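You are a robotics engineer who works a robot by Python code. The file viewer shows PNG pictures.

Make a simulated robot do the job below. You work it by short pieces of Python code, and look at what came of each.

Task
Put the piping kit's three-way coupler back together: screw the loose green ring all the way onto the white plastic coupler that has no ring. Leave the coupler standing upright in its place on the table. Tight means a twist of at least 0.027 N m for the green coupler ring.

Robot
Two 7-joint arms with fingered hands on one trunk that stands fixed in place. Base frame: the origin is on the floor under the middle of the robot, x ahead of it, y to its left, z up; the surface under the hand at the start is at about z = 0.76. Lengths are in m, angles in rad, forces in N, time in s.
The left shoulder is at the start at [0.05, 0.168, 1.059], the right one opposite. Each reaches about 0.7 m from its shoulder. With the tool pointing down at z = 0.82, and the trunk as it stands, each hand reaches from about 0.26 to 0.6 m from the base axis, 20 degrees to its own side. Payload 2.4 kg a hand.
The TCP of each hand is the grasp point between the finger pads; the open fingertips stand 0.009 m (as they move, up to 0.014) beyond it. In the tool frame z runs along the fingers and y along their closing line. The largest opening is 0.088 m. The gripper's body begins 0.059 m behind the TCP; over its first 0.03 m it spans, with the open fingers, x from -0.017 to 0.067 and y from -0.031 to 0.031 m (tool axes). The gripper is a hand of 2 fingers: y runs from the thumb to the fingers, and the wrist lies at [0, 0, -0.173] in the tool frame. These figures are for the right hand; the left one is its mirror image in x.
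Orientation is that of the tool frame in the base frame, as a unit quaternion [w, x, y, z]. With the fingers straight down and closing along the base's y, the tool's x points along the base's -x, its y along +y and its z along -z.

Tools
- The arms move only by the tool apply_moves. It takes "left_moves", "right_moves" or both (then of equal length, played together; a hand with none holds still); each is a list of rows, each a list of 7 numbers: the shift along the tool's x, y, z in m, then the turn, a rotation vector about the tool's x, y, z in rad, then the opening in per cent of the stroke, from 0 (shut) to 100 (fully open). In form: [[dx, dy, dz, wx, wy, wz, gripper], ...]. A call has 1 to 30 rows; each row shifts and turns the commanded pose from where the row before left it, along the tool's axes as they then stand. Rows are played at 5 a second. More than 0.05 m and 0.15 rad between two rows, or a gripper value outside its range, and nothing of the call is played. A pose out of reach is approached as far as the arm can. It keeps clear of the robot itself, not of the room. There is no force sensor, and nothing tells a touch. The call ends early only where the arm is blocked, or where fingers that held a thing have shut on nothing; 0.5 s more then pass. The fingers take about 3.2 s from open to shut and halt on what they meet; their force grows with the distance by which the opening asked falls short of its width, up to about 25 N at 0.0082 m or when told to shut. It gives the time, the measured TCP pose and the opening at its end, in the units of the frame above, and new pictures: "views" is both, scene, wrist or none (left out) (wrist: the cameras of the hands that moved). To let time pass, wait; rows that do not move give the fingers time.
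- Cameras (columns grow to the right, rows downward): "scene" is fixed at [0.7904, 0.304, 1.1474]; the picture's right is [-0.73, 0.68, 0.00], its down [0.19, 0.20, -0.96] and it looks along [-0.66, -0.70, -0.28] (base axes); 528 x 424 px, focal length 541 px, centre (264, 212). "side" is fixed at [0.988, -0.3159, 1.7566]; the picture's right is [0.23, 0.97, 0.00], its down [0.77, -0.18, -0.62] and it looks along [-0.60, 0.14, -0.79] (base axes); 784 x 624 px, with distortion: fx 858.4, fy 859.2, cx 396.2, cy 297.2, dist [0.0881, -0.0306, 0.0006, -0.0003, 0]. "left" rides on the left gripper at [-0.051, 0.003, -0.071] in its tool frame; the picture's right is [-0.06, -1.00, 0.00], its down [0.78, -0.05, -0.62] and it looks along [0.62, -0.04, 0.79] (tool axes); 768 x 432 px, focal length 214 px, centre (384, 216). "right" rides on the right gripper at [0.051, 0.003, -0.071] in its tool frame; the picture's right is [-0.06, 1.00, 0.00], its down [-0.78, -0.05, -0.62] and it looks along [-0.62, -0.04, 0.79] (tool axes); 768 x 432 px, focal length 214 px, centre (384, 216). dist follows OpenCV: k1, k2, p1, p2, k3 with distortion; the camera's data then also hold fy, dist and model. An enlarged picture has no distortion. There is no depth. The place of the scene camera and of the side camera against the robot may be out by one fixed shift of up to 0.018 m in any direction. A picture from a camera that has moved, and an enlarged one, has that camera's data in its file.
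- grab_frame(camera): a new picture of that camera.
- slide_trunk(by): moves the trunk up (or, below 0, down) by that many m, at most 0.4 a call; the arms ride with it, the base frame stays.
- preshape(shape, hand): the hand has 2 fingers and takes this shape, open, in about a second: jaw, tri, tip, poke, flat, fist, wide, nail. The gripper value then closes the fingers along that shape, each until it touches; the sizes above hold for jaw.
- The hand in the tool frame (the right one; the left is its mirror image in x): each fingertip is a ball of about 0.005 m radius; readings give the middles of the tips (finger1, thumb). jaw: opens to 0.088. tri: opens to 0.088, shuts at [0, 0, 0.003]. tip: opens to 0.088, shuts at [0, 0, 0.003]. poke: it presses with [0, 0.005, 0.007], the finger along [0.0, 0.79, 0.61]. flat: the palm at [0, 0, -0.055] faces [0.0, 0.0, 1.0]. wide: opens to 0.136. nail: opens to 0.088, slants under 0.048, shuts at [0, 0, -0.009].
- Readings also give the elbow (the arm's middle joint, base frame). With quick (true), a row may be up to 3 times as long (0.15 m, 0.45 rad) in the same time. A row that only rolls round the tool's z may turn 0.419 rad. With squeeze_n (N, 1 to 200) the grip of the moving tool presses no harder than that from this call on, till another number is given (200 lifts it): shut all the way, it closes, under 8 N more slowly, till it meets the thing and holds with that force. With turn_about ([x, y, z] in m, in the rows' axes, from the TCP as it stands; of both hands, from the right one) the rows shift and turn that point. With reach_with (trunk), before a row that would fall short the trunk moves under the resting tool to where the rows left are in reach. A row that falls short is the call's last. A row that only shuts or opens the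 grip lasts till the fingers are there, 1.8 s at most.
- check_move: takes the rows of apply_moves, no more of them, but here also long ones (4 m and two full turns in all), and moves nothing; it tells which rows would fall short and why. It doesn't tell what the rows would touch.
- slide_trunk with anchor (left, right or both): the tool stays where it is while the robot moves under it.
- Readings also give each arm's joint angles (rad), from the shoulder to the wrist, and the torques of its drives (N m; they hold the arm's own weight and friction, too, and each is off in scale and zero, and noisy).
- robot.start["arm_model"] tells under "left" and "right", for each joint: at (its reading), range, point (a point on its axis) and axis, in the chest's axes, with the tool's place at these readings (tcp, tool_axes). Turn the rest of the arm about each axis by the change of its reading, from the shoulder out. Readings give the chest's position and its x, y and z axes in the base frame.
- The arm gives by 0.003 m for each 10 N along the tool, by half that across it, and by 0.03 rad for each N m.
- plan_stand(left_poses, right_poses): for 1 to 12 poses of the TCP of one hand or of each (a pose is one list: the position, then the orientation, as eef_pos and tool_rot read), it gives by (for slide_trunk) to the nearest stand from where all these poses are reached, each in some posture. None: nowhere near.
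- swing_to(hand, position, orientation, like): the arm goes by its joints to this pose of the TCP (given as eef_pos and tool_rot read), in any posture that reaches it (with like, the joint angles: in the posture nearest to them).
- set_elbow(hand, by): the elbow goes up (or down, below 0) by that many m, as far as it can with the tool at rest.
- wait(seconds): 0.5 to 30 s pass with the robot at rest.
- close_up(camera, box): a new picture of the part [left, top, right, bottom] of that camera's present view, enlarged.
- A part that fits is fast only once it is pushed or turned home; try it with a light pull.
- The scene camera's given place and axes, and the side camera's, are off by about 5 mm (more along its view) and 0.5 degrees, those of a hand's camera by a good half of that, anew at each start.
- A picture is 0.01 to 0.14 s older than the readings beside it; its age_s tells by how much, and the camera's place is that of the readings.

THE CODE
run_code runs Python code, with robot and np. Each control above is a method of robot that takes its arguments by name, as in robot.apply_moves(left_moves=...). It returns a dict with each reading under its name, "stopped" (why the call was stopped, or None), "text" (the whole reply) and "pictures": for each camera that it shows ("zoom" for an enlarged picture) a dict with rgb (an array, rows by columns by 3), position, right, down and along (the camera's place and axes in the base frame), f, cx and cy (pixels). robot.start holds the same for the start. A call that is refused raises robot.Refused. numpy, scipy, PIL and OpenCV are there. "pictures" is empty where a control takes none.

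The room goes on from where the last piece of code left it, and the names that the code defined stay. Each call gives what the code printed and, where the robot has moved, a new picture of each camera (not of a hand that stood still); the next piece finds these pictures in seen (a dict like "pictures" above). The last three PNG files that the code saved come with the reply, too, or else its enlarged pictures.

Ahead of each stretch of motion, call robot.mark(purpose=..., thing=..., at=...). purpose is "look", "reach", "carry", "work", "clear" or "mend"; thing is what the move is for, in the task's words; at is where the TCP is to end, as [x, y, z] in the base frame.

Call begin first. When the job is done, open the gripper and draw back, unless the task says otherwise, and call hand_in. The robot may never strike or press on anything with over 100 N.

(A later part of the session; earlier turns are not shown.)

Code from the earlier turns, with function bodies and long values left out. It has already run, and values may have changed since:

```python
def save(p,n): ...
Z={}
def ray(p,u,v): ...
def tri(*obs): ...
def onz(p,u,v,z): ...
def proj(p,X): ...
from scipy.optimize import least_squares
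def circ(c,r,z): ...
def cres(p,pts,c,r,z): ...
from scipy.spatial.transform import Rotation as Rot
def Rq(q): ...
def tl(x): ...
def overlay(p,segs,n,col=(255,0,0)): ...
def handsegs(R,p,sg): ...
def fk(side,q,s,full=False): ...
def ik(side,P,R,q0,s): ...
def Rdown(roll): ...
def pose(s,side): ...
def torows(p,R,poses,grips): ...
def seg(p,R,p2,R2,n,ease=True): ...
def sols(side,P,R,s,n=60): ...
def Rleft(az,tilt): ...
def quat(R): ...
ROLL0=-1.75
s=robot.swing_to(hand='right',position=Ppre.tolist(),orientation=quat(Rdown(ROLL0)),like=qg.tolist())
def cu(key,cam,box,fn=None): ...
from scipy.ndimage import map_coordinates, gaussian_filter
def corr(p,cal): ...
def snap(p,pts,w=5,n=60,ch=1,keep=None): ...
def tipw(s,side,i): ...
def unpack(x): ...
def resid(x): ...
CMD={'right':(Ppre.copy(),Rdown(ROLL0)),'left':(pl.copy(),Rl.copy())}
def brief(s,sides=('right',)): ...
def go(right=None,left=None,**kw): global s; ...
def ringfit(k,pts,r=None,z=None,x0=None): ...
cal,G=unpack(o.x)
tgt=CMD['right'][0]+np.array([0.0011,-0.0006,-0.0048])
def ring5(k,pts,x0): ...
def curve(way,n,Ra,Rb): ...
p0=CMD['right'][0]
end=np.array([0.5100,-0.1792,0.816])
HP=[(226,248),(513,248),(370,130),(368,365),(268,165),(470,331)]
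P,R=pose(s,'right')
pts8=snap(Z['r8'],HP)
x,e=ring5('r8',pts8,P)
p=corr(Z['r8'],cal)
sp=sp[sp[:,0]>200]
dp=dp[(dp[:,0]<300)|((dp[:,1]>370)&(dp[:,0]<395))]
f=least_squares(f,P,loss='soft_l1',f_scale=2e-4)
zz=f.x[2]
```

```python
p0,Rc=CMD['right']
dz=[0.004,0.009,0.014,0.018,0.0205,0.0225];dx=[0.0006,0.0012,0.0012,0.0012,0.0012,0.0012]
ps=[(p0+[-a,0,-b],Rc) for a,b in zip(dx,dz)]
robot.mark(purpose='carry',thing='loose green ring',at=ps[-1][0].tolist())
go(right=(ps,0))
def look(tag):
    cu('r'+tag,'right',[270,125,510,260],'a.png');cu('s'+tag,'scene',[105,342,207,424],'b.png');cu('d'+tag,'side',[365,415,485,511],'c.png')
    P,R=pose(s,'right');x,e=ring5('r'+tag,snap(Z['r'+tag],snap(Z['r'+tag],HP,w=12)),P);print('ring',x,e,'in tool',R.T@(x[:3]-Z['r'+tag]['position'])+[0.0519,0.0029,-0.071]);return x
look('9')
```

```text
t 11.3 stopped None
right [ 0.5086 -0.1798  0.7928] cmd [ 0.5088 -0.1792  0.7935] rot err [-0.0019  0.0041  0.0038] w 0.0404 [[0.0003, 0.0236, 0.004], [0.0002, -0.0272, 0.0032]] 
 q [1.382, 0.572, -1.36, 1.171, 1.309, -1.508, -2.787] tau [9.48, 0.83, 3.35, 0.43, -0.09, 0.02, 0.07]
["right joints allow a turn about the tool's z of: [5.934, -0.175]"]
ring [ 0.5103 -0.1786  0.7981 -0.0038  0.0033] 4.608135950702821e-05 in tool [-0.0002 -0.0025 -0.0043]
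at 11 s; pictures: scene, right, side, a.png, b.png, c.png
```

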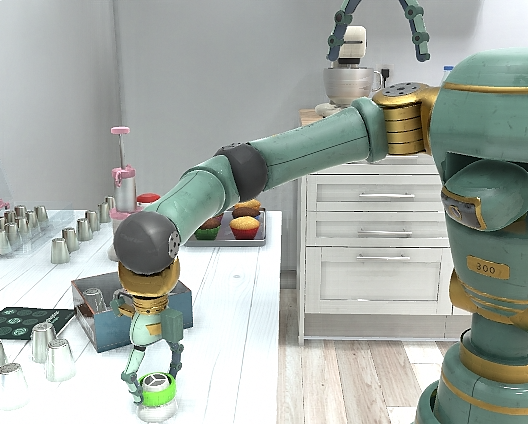

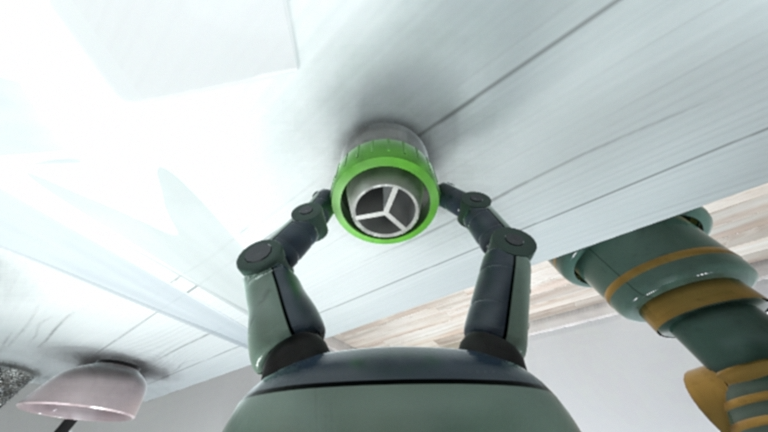

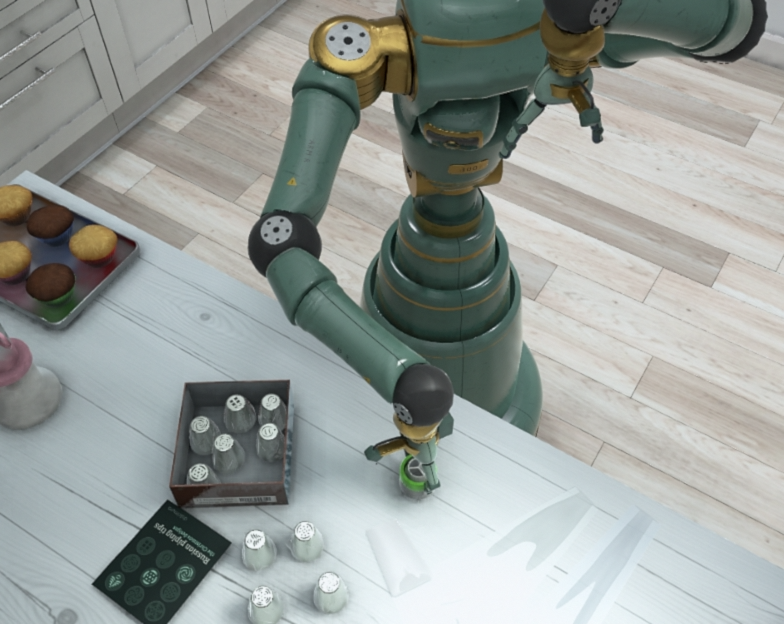

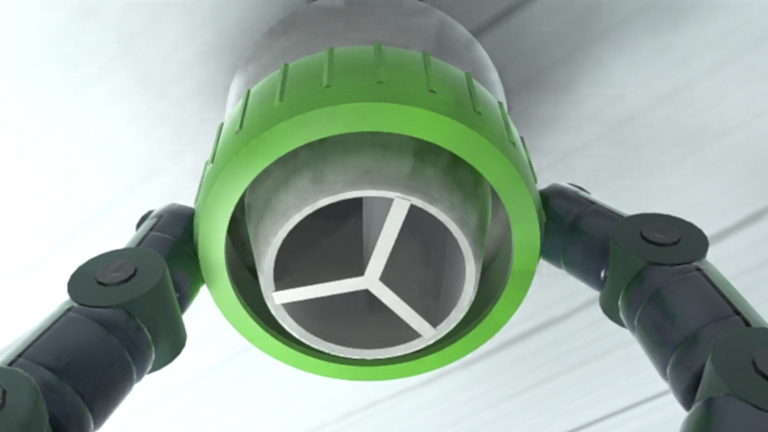

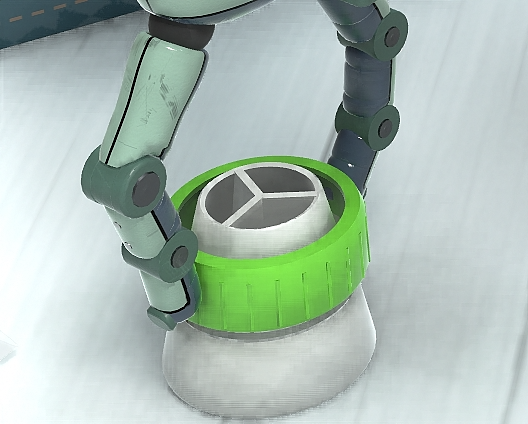

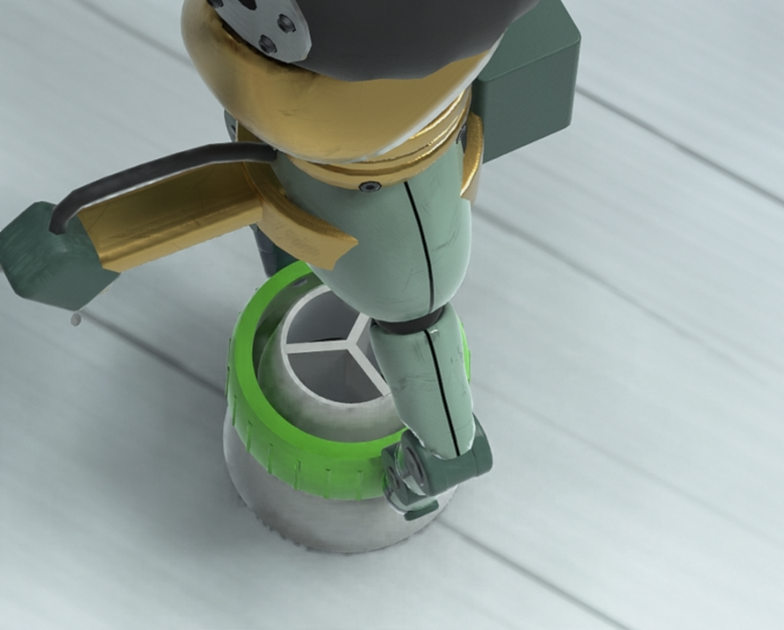

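```python
from scipy.optimize import minimize
def coupfit(k,c0,fixz=False):
    p=corr(Z[k],cal);im=gaussian_filter(p['rgb'].astype(float).min(2),1.2)
    t=np.linspace(0,2*np.pi,90,endpoint=False);rr=np.linspace(0.002,0.0105,14)
    def val(X):
        q=proj(p,X)-0.5;return map_coordinates(im,[q[:,1],q[:,0]],order=1,mode='nearest')
    def score(x):
        c=x[:3]*1e-3;U=np.stack([np.cos(t),np.sin(t),0*t],1)
        sc=(val(c+U*0.0122)-val(c+U*0.0115)).mean()
        for j in range(3):
            a=x[3]*0.1+j*2*np.pi/3;d=np.array([np.cos(a),np.sin(a),0]);n=np.array([-d[1],d[0],0]);L=c+rr[:,None]*d
            sc+=(val(L+n*0.0004)+val(L-n*0.0004)-val(L+n*0.0012)-val(L-n*0.0012)).mean()/6
        return -sc
    c0=np.array(c0)*1e3
    cand=sorted([(score(np.r_[c0+[dx,dy,0],a]),dx,dy,a) for dx in np.arange(-2,2.1,1) for dy in np.arange(-2,2.1,1) for a in np.arange(0,20.9,1.3)])[:3]
    best=None
    for _,dx,dy,a in cand:
        x=np.r_[c0+[dx,dy,0],a]
        fn=(lambda y:score(np.r_[y[:2],c0[2],y[3]])+(y[2]-c0[2])**2) if fixz else score
        m=minimize(fn,x,method='Nelder-Mead',options=dict(initial_simplex=np.vstack([x,x+np.eye(4)*0.7]),xatol=0.01,fatol=0.01))
        if best is None or m.fun<best.fun: best=m
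    return best.x[:3]*1e-3,round(np.degrees(best.x[3]*0.1)%120,1),round(-best.fun,1)
def meas(tag):
    P,R=pose(s,'right');k='r'+tag
    pts=snap(Z[k],snap(Z[k],HP,w=12));pts=pts[pts[:,1]<300]
    p=corr(Z[k],cal)
    f=least_squares(lambda x:cres(p,pts,x[:2],G[3],x[2]),P,loss='soft_l1',f_scale=1e-4);x=f.x
    c,a,sc=coupfit(k,[x[0],x[1],0.8005])
    print('ring',x,np.round(np.abs(f.fun).max(),5),'in tool',R.T@(x-Z[k]['position'])+[0.0519,0.0029,-0.071]);print('coupler',c,a,sc,'ring-coupler',x-c)
    print('scene coupler',coupfit('s'+tag,[c[0],c[1],G[6]],True))
meas('9');print(coupfit('a2',G[4:7],True))
```

```text
ring [ 0.5103 -0.1786  0.7981] 6e-05 in tool [-0.0002 -0.0025 -0.0043]
coupler [ 0.5104 -0.1789  0.8019] 21.6 207.2 ring-coupler [-0.      0.0003 -0.0038]
scene coupler (array([ 0.5109, -0.1785,  0.7998]), np.float64(20.5), np.float64(128.7))
(array([ 0.5114, -0.1785,  0.7998]), np.float64(20.7), np.float64(185.4))
at 11 s; pictures: none, as the robot has not moved
```

```python
OFF=np.array([-0.0002,-0.0023,0])
def screw(angs,dzs,off=None):
    off=OFF if off is None else off
    p0,R0_=CMD['right'];c=p0+R0_@off;out=[]
    for a,d in zip(angs,dzs):
        R=R0_@Rot.from_rotvec([0,0,a]).as_matrix();out.append((c-R@off-[0,0,d],R))
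    return out
ps=screw([0.1,0.35,0.65,0.95,1.25,1.55],[0.001,0.0016,0.002,0.0022,0.0024,0.0026])
robot.mark(purpose='work',thing='green ring onto the white coupler',at=ps[-1][0].tolist())
try: go(right=(ps,0))
except robot.Refused as e:
    print('refused',e);go(right=(ps,0),quick=True)
def look(tag):
    cu('r'+tag,'right',[270,130,510,265],'a.png');cu('s'+tag,'scene',[105,342,207,424],'b.png');cu('d'+tag,'side',[365,415,485,511],'c.png');meas(tag)
HP=[(226,232),(513,232),(370,114),(368,349),(268,149),(470,315)]
look('10')
```

```text
t 12.8 stopped None
right [ 0.5107 -0.1758  0.7903] cmd [ 0.5102 -0.1763  0.7909] rot err [-0.002  -0.0002  0.0013] w 0.0404 [[0.0003, 0.0238, 0.0036], [0.0002, -0.0272, 0.0032]] 
 q [1.332, 0.546, -1.262, 1.152, 1.243, -1.546, -1.26] tau [7.71, 0.48, 3.23, 0.4, -0.02, 0.15, 0.06]
["right joints allow a turn about the tool's z of: [4.363, -1.745]"]
ring [ 0.5121 -0.1785  0.7965] 7e-05 in tool [-0.     -0.0027 -0.0053]
coupler [ 0.5119 -0.1785  0.8007] 5.5 178.8 ring-coupler [ 0.0002  0.     -0.0042]
scene coupler (array([ 0.5116, -0.1763,  0.7998]), np.float64(4.9), np.float64(111.5))
at 13 s; pictures: scene, right, side, a.png, b.png, c.png
```

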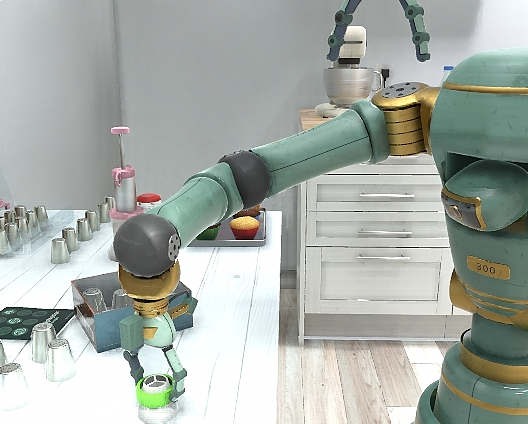

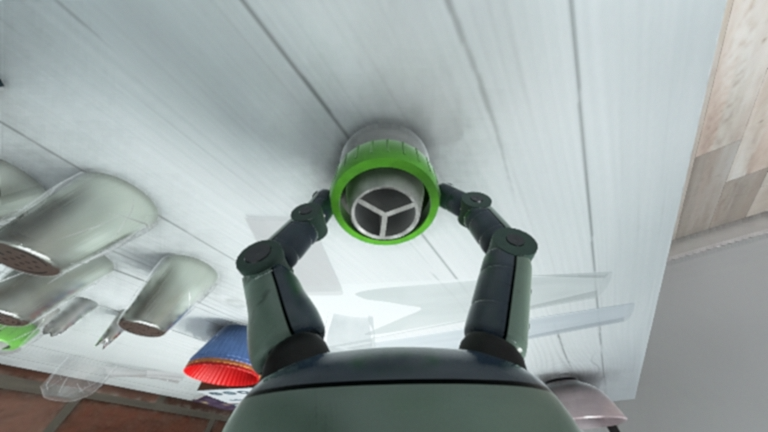

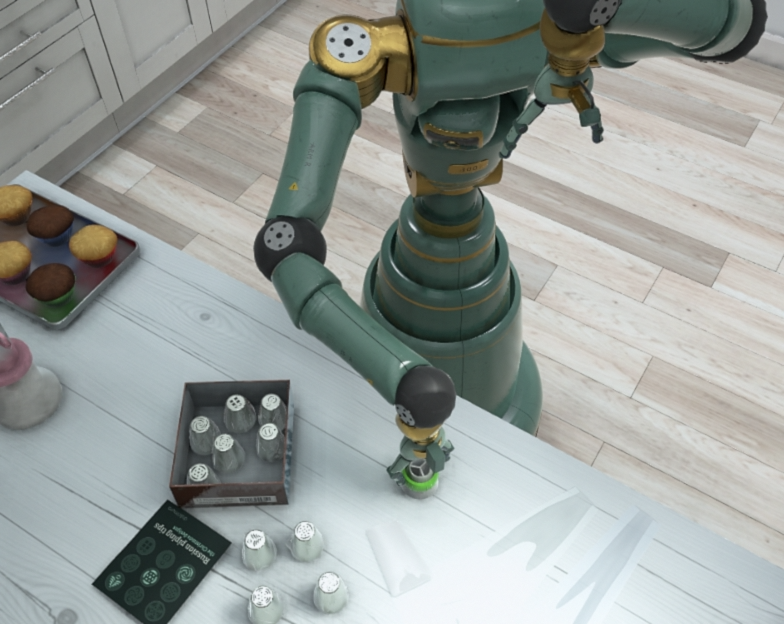

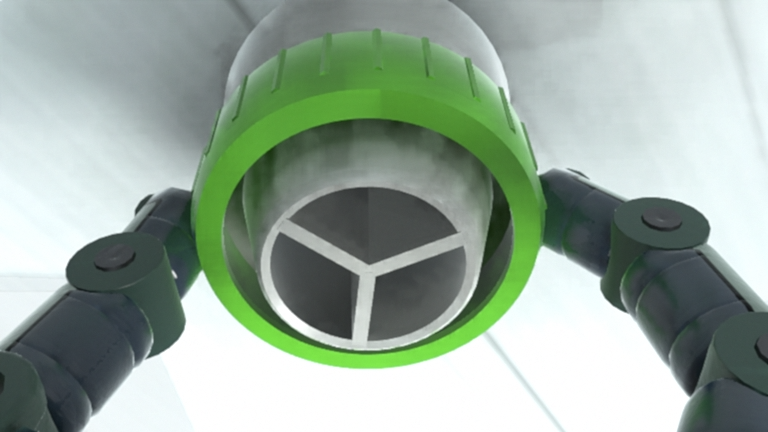

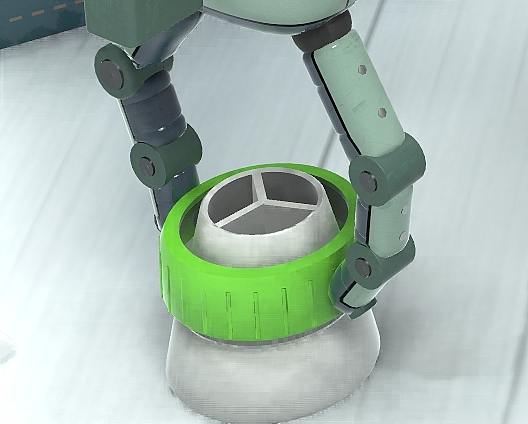

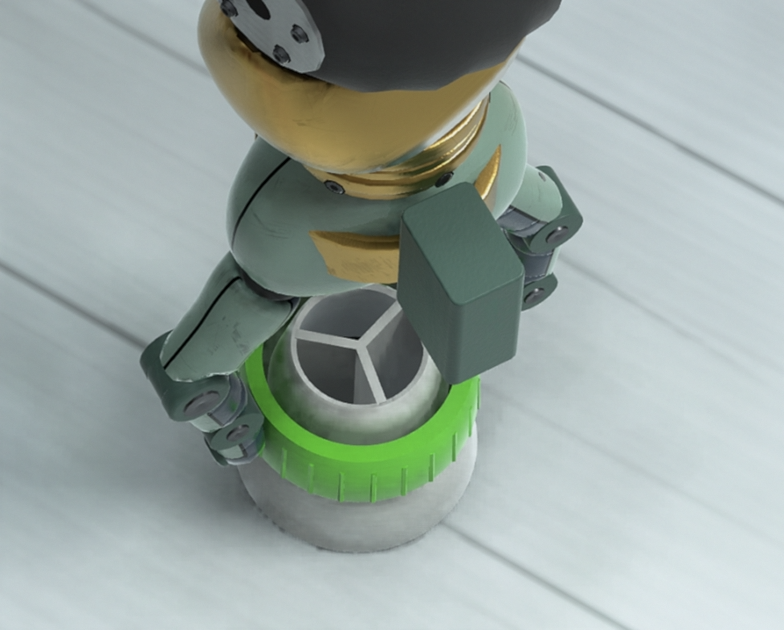

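```python
Ra=Rdown(ROLL0-0.05);Rb=CMD['right'][1]
d=onz(corr(Z['d10'],cal),358,344,G[6])-onz(corr(Z['d9'],cal),350,346,G[6]);print(d)
d=(d+np.array([0.0007,0.0022,0]))/2
do=np.linalg.solve((Rb-Ra)[:2,:2],d[:2]);OFF=OFF+np.r_[do,0];print(OFF)
angs=np.r_[0.2,np.linspace(0.55,4.05,11),4.2]
ps=screw(angs,0.0002+angs/(2*np.pi)*0.0024)
robot.mark(purpose='work',thing='green ring onto the white coupler',at=ps[-1][0].tolist())
go(right=(ps,0));look('11')
```

```text
[-0.0001  0.0016  0.    ]
[ 0.0003 -0.001   0.    ]
t 15.8 stopped None
right [ 0.5086 -0.1788  0.7885] cmd [ 0.5092 -0.1779  0.7891] rot err [ 0.0029 -0.0034  0.0016] w 0.0404 [[0.0003, 0.0238, 0.0036], [0.0002, -0.0272, 0.0032]] 
 q [1.134, 0.464, -0.86, 1.164, 0.942, -1.723, 2.85] tau [8.06, 0.86, 2.73, 1.3, -0.09, 0.14, 0.07]
["right joints allow a turn about the tool's z of: [0.175, -5.934]"]
ring [ 0.5108 -0.1766  0.7937] 4e-05 in tool [-0.0003 -0.0026 -0.0051]
coupler [ 0.5109 -0.1767  0.7998] 93.6 150.9 ring-coupler [-0.0001  0.0001 -0.0061]
scene coupler (array([ 0.5109, -0.1756,  0.7998]), np.float64(95.4), np.float64(83.7))
at 16 s; pictures: scene, right, side, a.png, b.png, c.png
```

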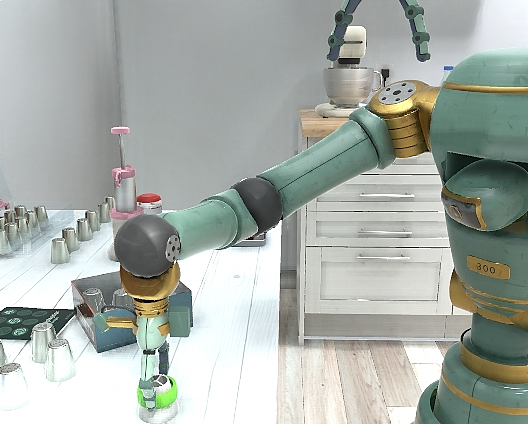

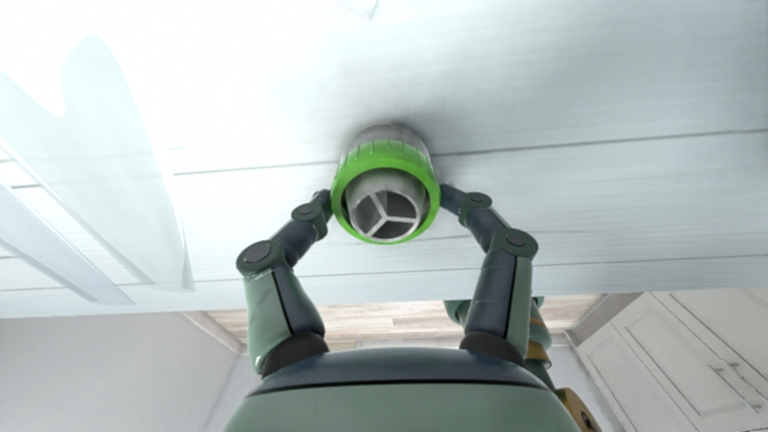

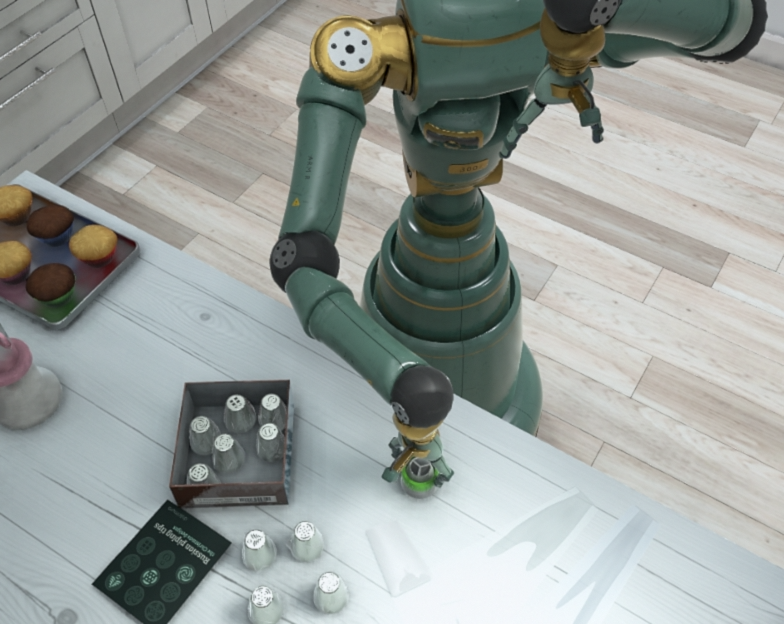

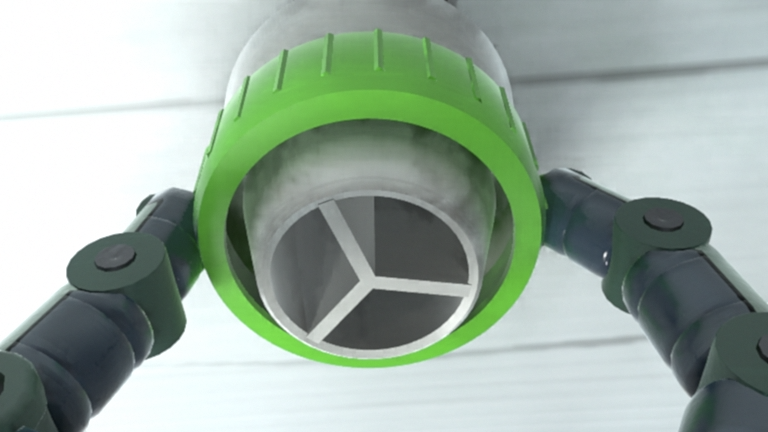

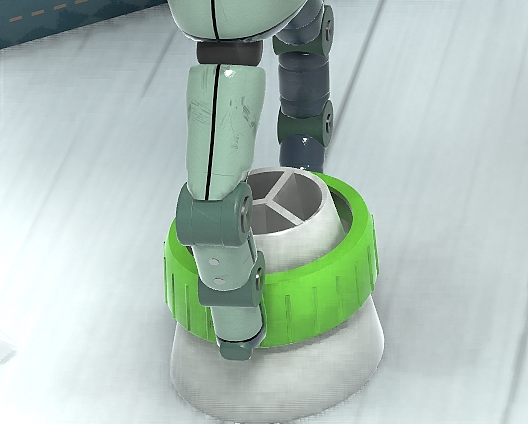

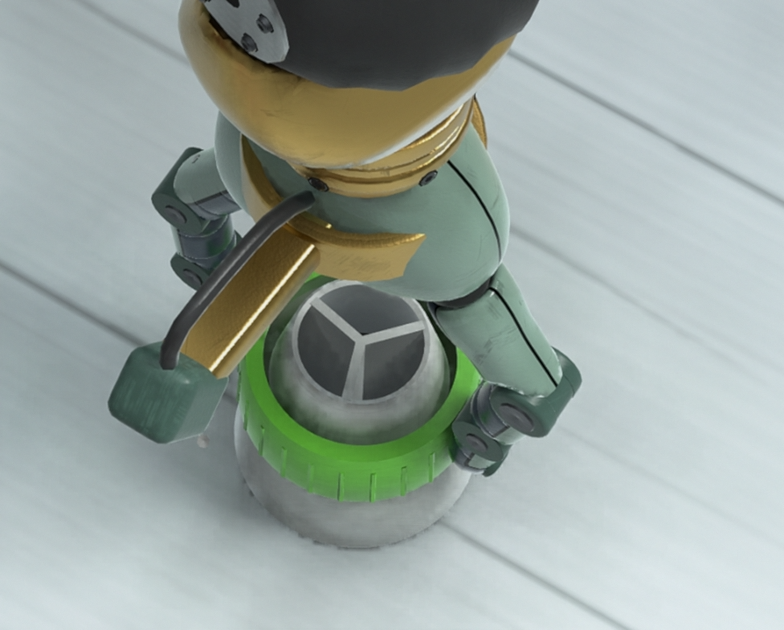

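```python
def rewind(total,up,op=68):
    n=int(np.ceil((total-0.4)/0.41))
    angs=-np.r_[0,0.2,np.linspace(0.2,total-0.2,n+1)[1:],total]
    return screw(angs,angs/total*up),op
ps,op=rewind(5.75,0.0025)
robot.mark(purpose='work',thing='green ring onto the white coupler',at=ps[-1][0].tolist())
go(right=(ps,op));look('12')
```

```text
t 20.5 stopped None
right [ 0.5089 -0.1774  0.7931] cmd [ 0.5091 -0.1773  0.7916] rot err [-0.0041 -0.0019  0.001 ] w 0.0599 [[0.0002, 0.035, 0.0047], [-0.0006, -0.0356, 0.0029]] 
 q [1.377, 0.564, -1.354, 1.157, 1.312, -1.506, -2.796] tau [8.77, 0.24, 3.29, 0.81, 0.01, 0.03, 0.06]
["right joints allow a turn about the tool's z of: [5.934, -0.175]"]
ring [ 0.5094 -0.1772  0.794 ] 4e-05 in tool [-0.0009 -0.002  -0.0024]
coupler [ 0.5095 -0.1775  0.8003] 93.5 182.5 ring-coupler [-0.0001  0.0003 -0.0064]
scene coupler (array([ 0.5109, -0.1757,  0.7998]), np.float64(93.7), np.float64(130.4))
at 20 s; pictures: scene, right, side, a.png, b.png, c.png
```

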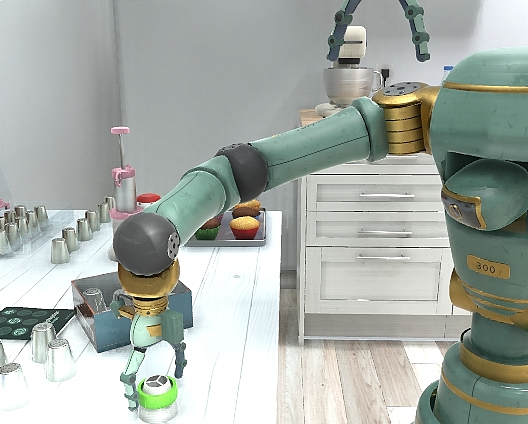

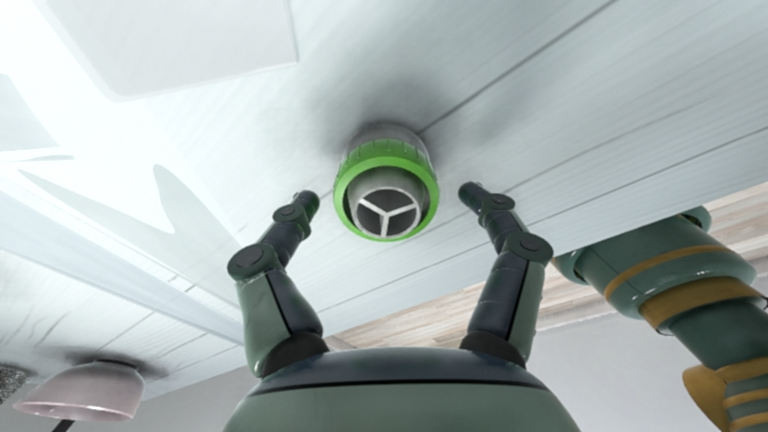

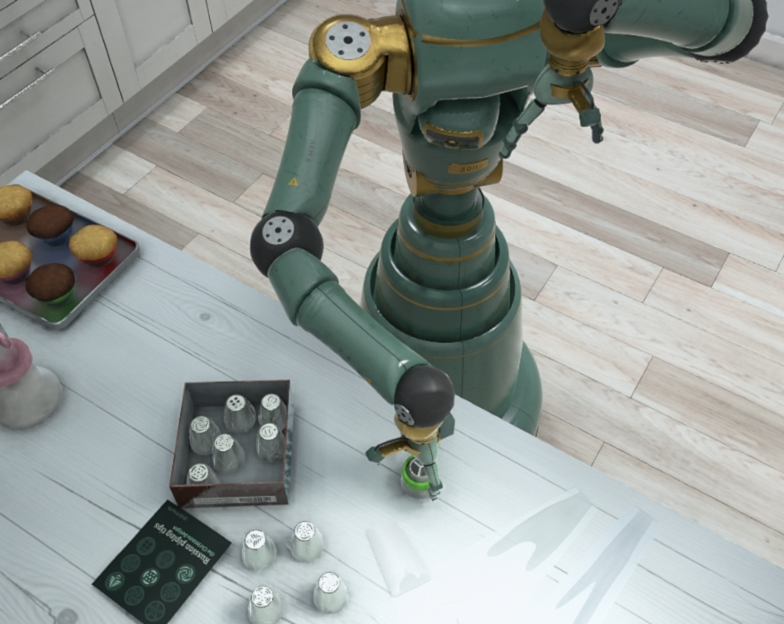

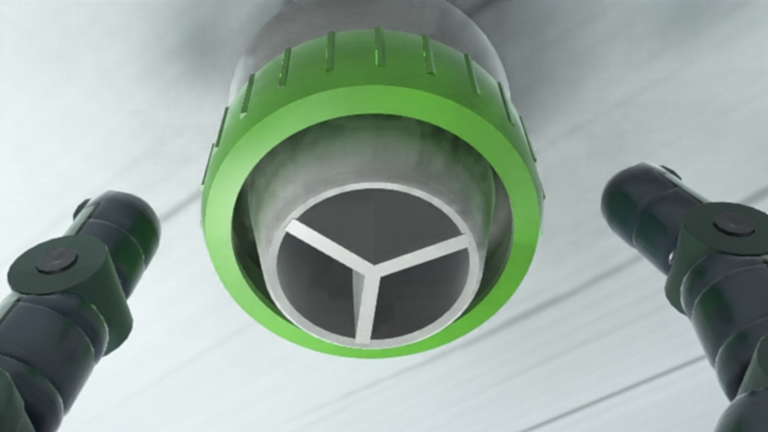

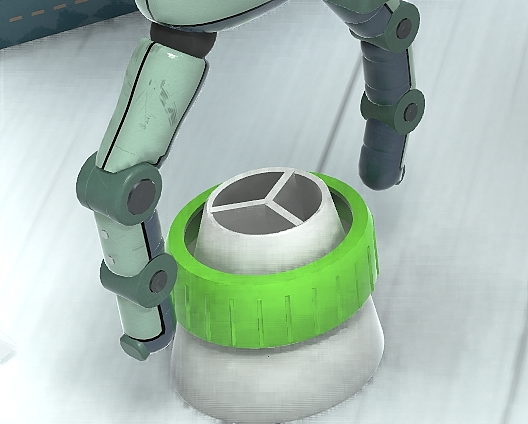

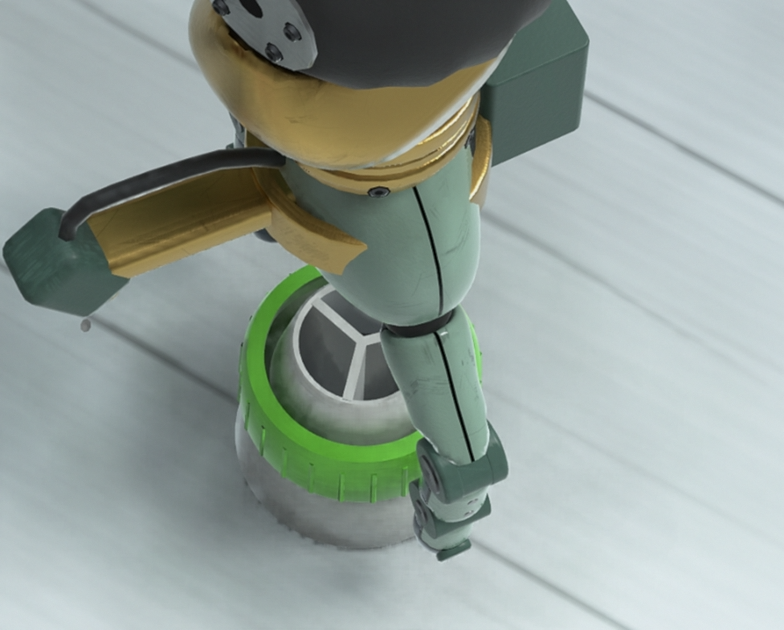

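```python
p0,Rc=CMD['right']
robot.mark(purpose='work',thing='green ring onto the white coupler',at=(p0+[0,0,-0.0045]).tolist())
go(right=([(p0+[0,0.0005,-0.0008],Rc)]*3,[68,0,0]),squeeze_n=4)
if s['right_width']<0.045:
    angs=np.r_[0,0.15,np.linspace(0.45,2.7,7),2.9]
    dz=0.0024+angs/(2*np.pi)*0.003;dz[0]=0.0016
    go(right=(screw(angs,dz),0))
look('13')
```

```text
t 22.2 stopped None
right [ 0.5086 -0.1769  0.7925] cmd [ 0.5091 -0.1768  0.7908] rot err [-0.0069 -0.0022 -0.0018] w 0.0403 [[-0.0001, 0.0224, 0.003], [0.0001, -0.0288, 0.0029]] 
 q [1.377, 0.562, -1.354, 1.157, 1.312, -1.508, -2.798] tau [8.81, 0.69, 3.32, 0.87, -0.04, 0.09, 0.07]
["right joints allow a turn about the tool's z of: [5.934, -0.175]"]
t 24.6 stopped None
right [ 0.5121 -0.1776  0.7886] cmd [ 0.5113 -0.1767  0.787 ] rot err [-0.001  -0.0017  0.0028] w 0.0402 [[-0.0001, 0.0224, 0.003], [0.0001, -0.0288, 0.0029]] 
 q [1.293, 0.536, -1.19, 1.148, 1.189, -1.573, 0.077] tau [6.66, 0.56, 2.56, 0.32, -0.14, 0.09, 0.06]
["right joints allow a turn about the tool's z of: [3.84, -2.967]"]
ring [ 0.5092 -0.1792  0.794 ] 7e-05 in tool [-0.0001 -0.0032 -0.0044]
coupler [ 0.509  -0.1789  0.8019] 89.7 147.3 ring-coupler [ 0.0002 -0.0003 -0.0078]
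scene coupler (array([ 0.51  , -0.1764,  0.7998]), np.float64(90.6), np.float64(109.4))
at 25 s; pictures: scene, right, side, a.png, b.png, c.png
```

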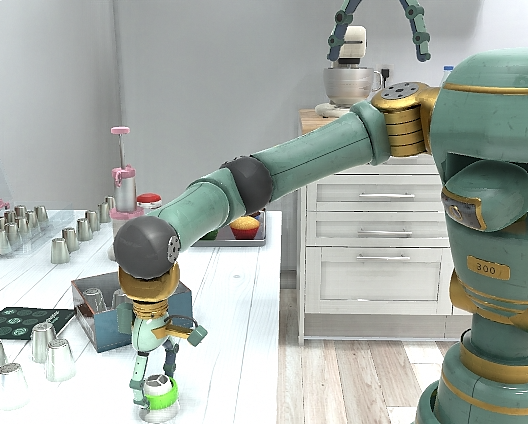

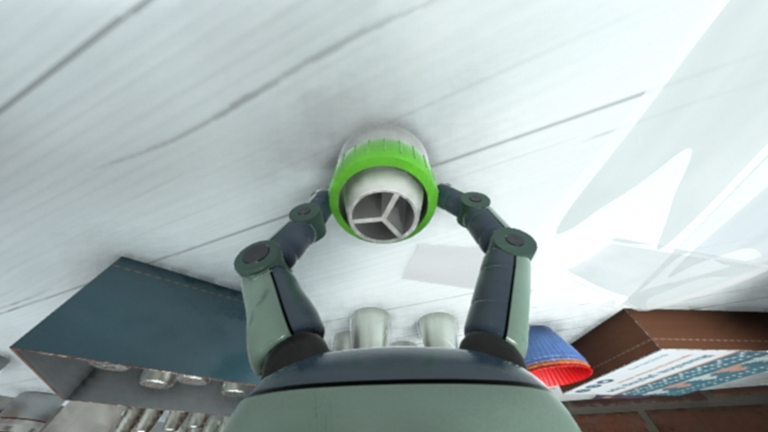

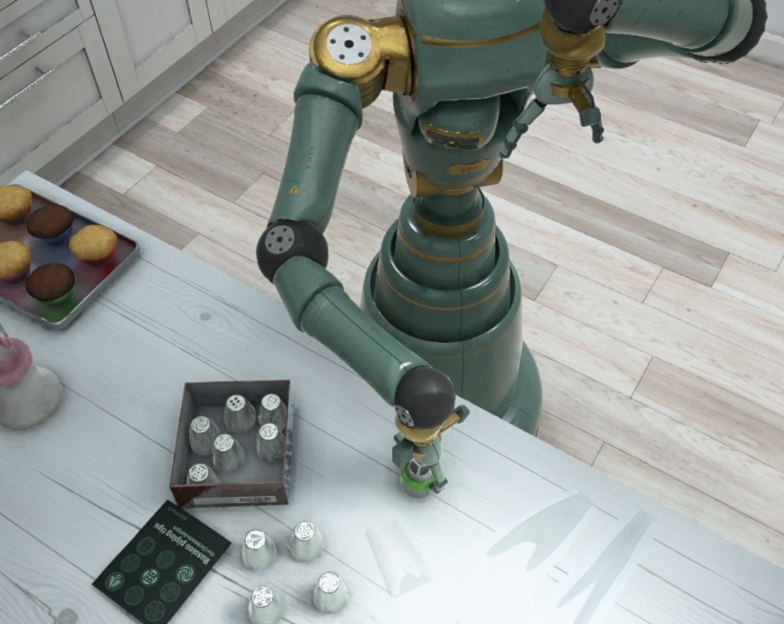

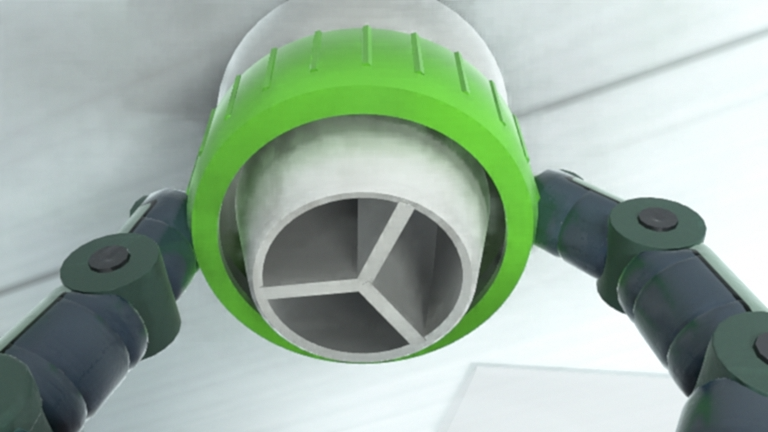

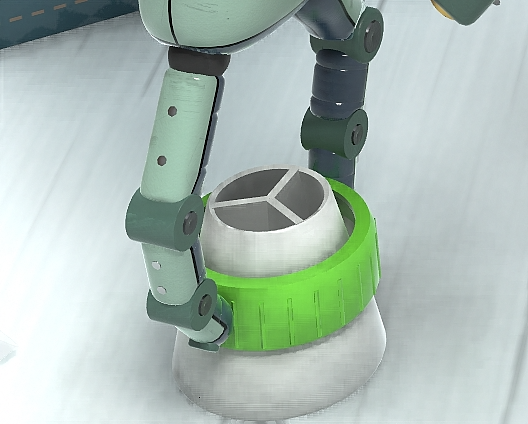

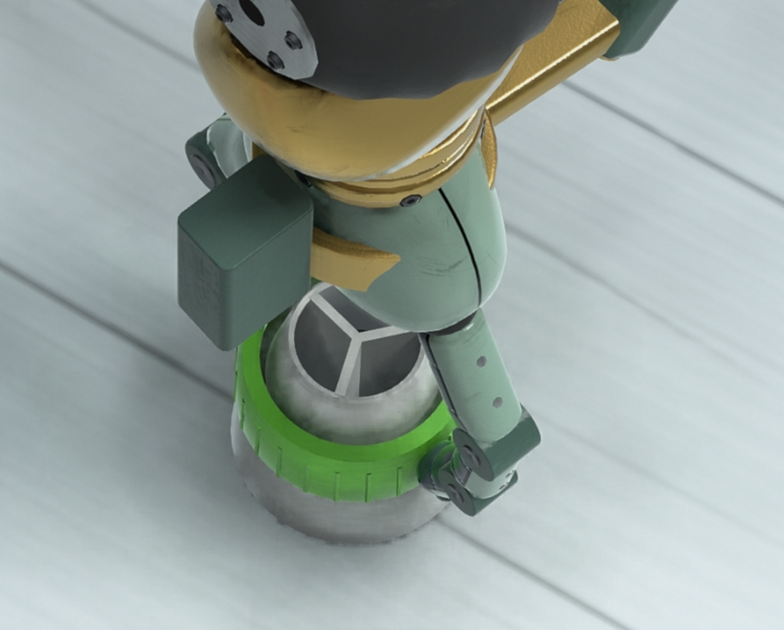

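```python
OFF=np.array([0.0003,-0.0015,0])
angs=np.r_[0.15,np.linspace(0.45,2.65,7),2.85]
ps=screw(angs,angs/(2*np.pi)*0.003)
robot.mark(purpose='work',thing='green ring onto the white coupler',at=ps[-1][0].tolist())
go(right=(ps,0));look('14')
```

```text
t 26.7 stopped None
right [ 0.5095 -0.1788  0.7874] cmd [ 0.5085 -0.1779  0.7857] rot err [ 0.0026  0.0011 -0.001 ] w 0.04 [[-0.0001, 0.0224, 0.003], [0.0001, -0.0288, 0.0029]] 
 q [1.127, 0.461, -0.855, 1.164, 0.932, -1.721, 2.845] tau [6.78, 0.53, 2.37, 1.02, 0.04, 0.15, 0.08]
["right joints allow a turn about the tool's z of: [0.175, -5.934]"]
ring [ 0.5102 -0.1749  0.7918] 5e-05 in tool [-0.0001 -0.0035 -0.0048]
coupler [ 0.5102 -0.175   0.8   ] 11.3 136.8 ring-coupler [-0.0001  0.0001 -0.0082]
scene coupler (array([ 0.5113, -0.1747,  0.7998]), np.float64(13.0), np.float64(69.6))
at 27 s; pictures: scene, right, side, a.png, b.png, c.png
```

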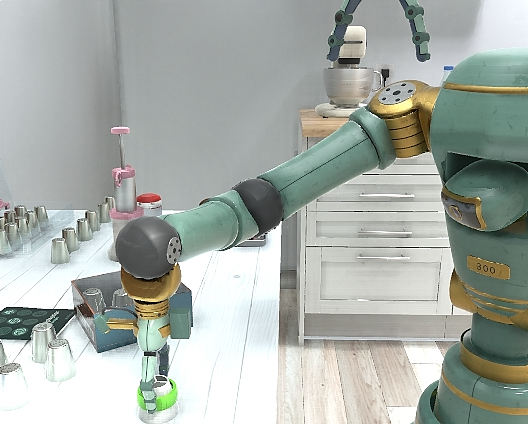

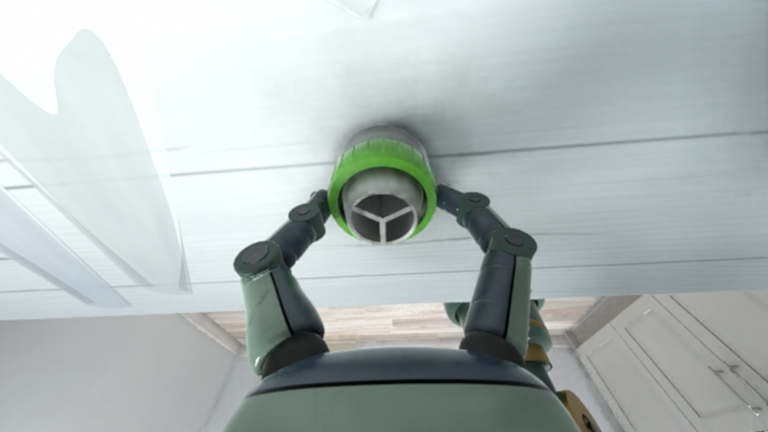

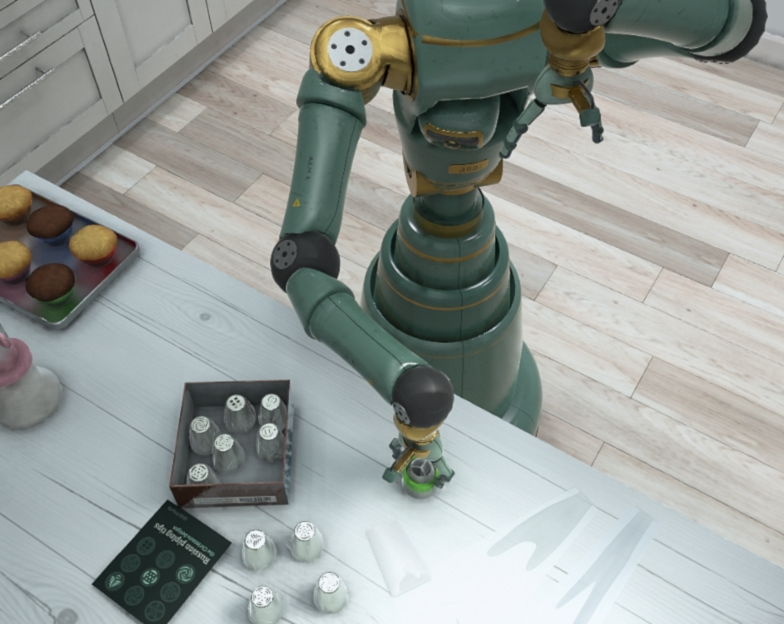

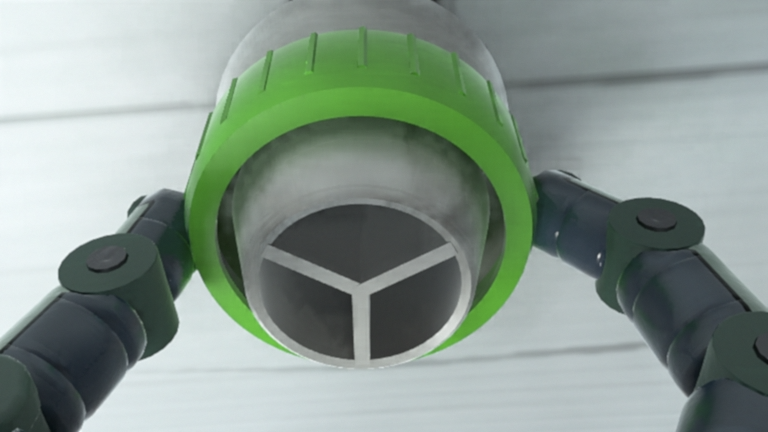

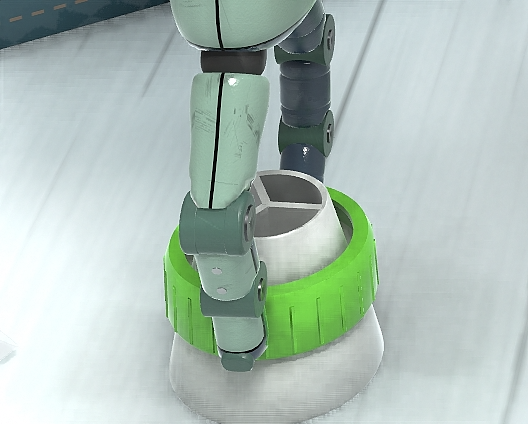

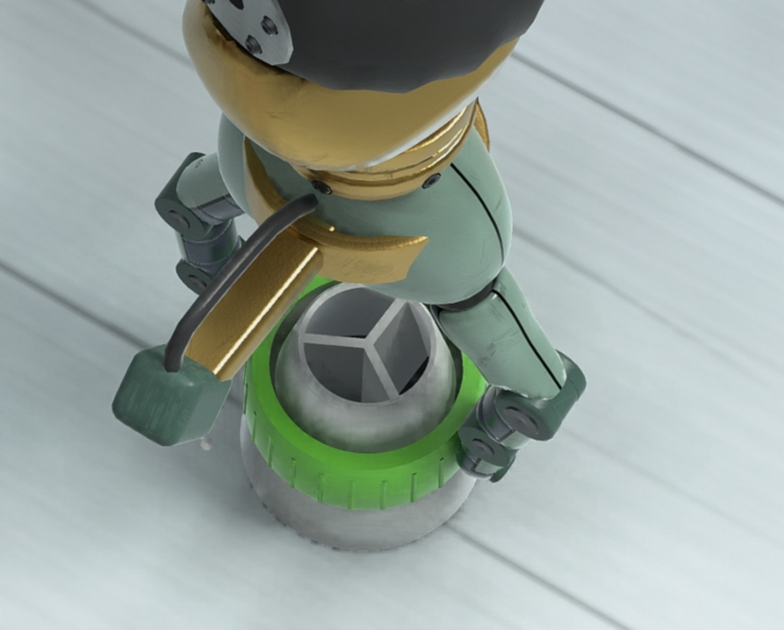

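```python
def tcam(k,side='right'):
    p=corr(Z[k],cal);P,R=pose(Z[k]['s'],side);q=dict(p);q['position']=R.T@(p['position']-P)
    for a in('right','down','along'): q[a]=R.T@p[a]
    return q
def ttri(*o): 
    x,e=tri(*[(tcam(k),u,v) for k,u,v in o]);return x,np.abs(e).max()
print('cam',ttri(('d1',107,193),('d11',167,393),('d14',171,396),('a4',351,206),('d12',65,260)))
print('blk outer bottom',ttri(('a4',188,238.5),('b4',367,494),('d10',483,372),('d13',203,337)))
print('blk outer top',ttri(('a4',187.5,173),('b4',356,427),('d10',491,288),('d13',203,243)))
print('F mid',ttri(('s10',388,182),('s13',163,220),('s9',378,37)));print('F dist',ttri(('s10',380,261),('s13',182,304),('s9',366,122)))
print('T mid',ttri(('s9',124,180),('s10',136,67),('s11',215,217)));print('T dist',ttri(('s9',160,252),('s10',166,160),('s11',232,284)))
p=tcam('r14')
for uv in [(107,259),(660,220)]:
    o_,d=ray(p,*uv);print(o_+d*(0.0065-o_[0])/d[0])
Z['full']=dict(seen['right'],cam='right',s=s);p=tcam('full')
for uv in [(257,253),(514,239)]:
    o_,d=ray(p,*uv);print(o_+d*(0.0075-o_[0])/d[0])
cu('x','scene',[85,235,245,363],'a.png');cu('y','side',[440,0,700,210],'b.png')
r=robot.grab_frame(camera='left');save(r['pictures']['left'],'c.png')
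```

```text
cam (array([ 0.0576,  0.0026, -0.0816]), np.float64(0.0023))
blk outer bottom (array([-0.0402,  0.0005, -0.0689]), np.float64(0.0016))
blk outer top (array([-0.0396,  0.0004, -0.0989]), np.float64(0.0015))
F mid (array([-0.0004,  0.0358, -0.0278]), np.float64(0.0008))
F dist (array([ 0.0006,  0.0321, -0.0066]), np.float64(0.0004))
T mid (array([ 0.0001, -0.0384, -0.0305]), np.float64(0.0002))
T dist (array([-0.0001, -0.0309, -0.0093]), np.float64(0.0002))
[ 0.0065 -0.03   -0.0158]
[ 0.0065  0.0295 -0.0136]
[ 0.0075 -0.0367 -0.0354]
[ 0.0075  0.0322 -0.0343]
at 27 s; pictures: a.png, b.png, c.png
```

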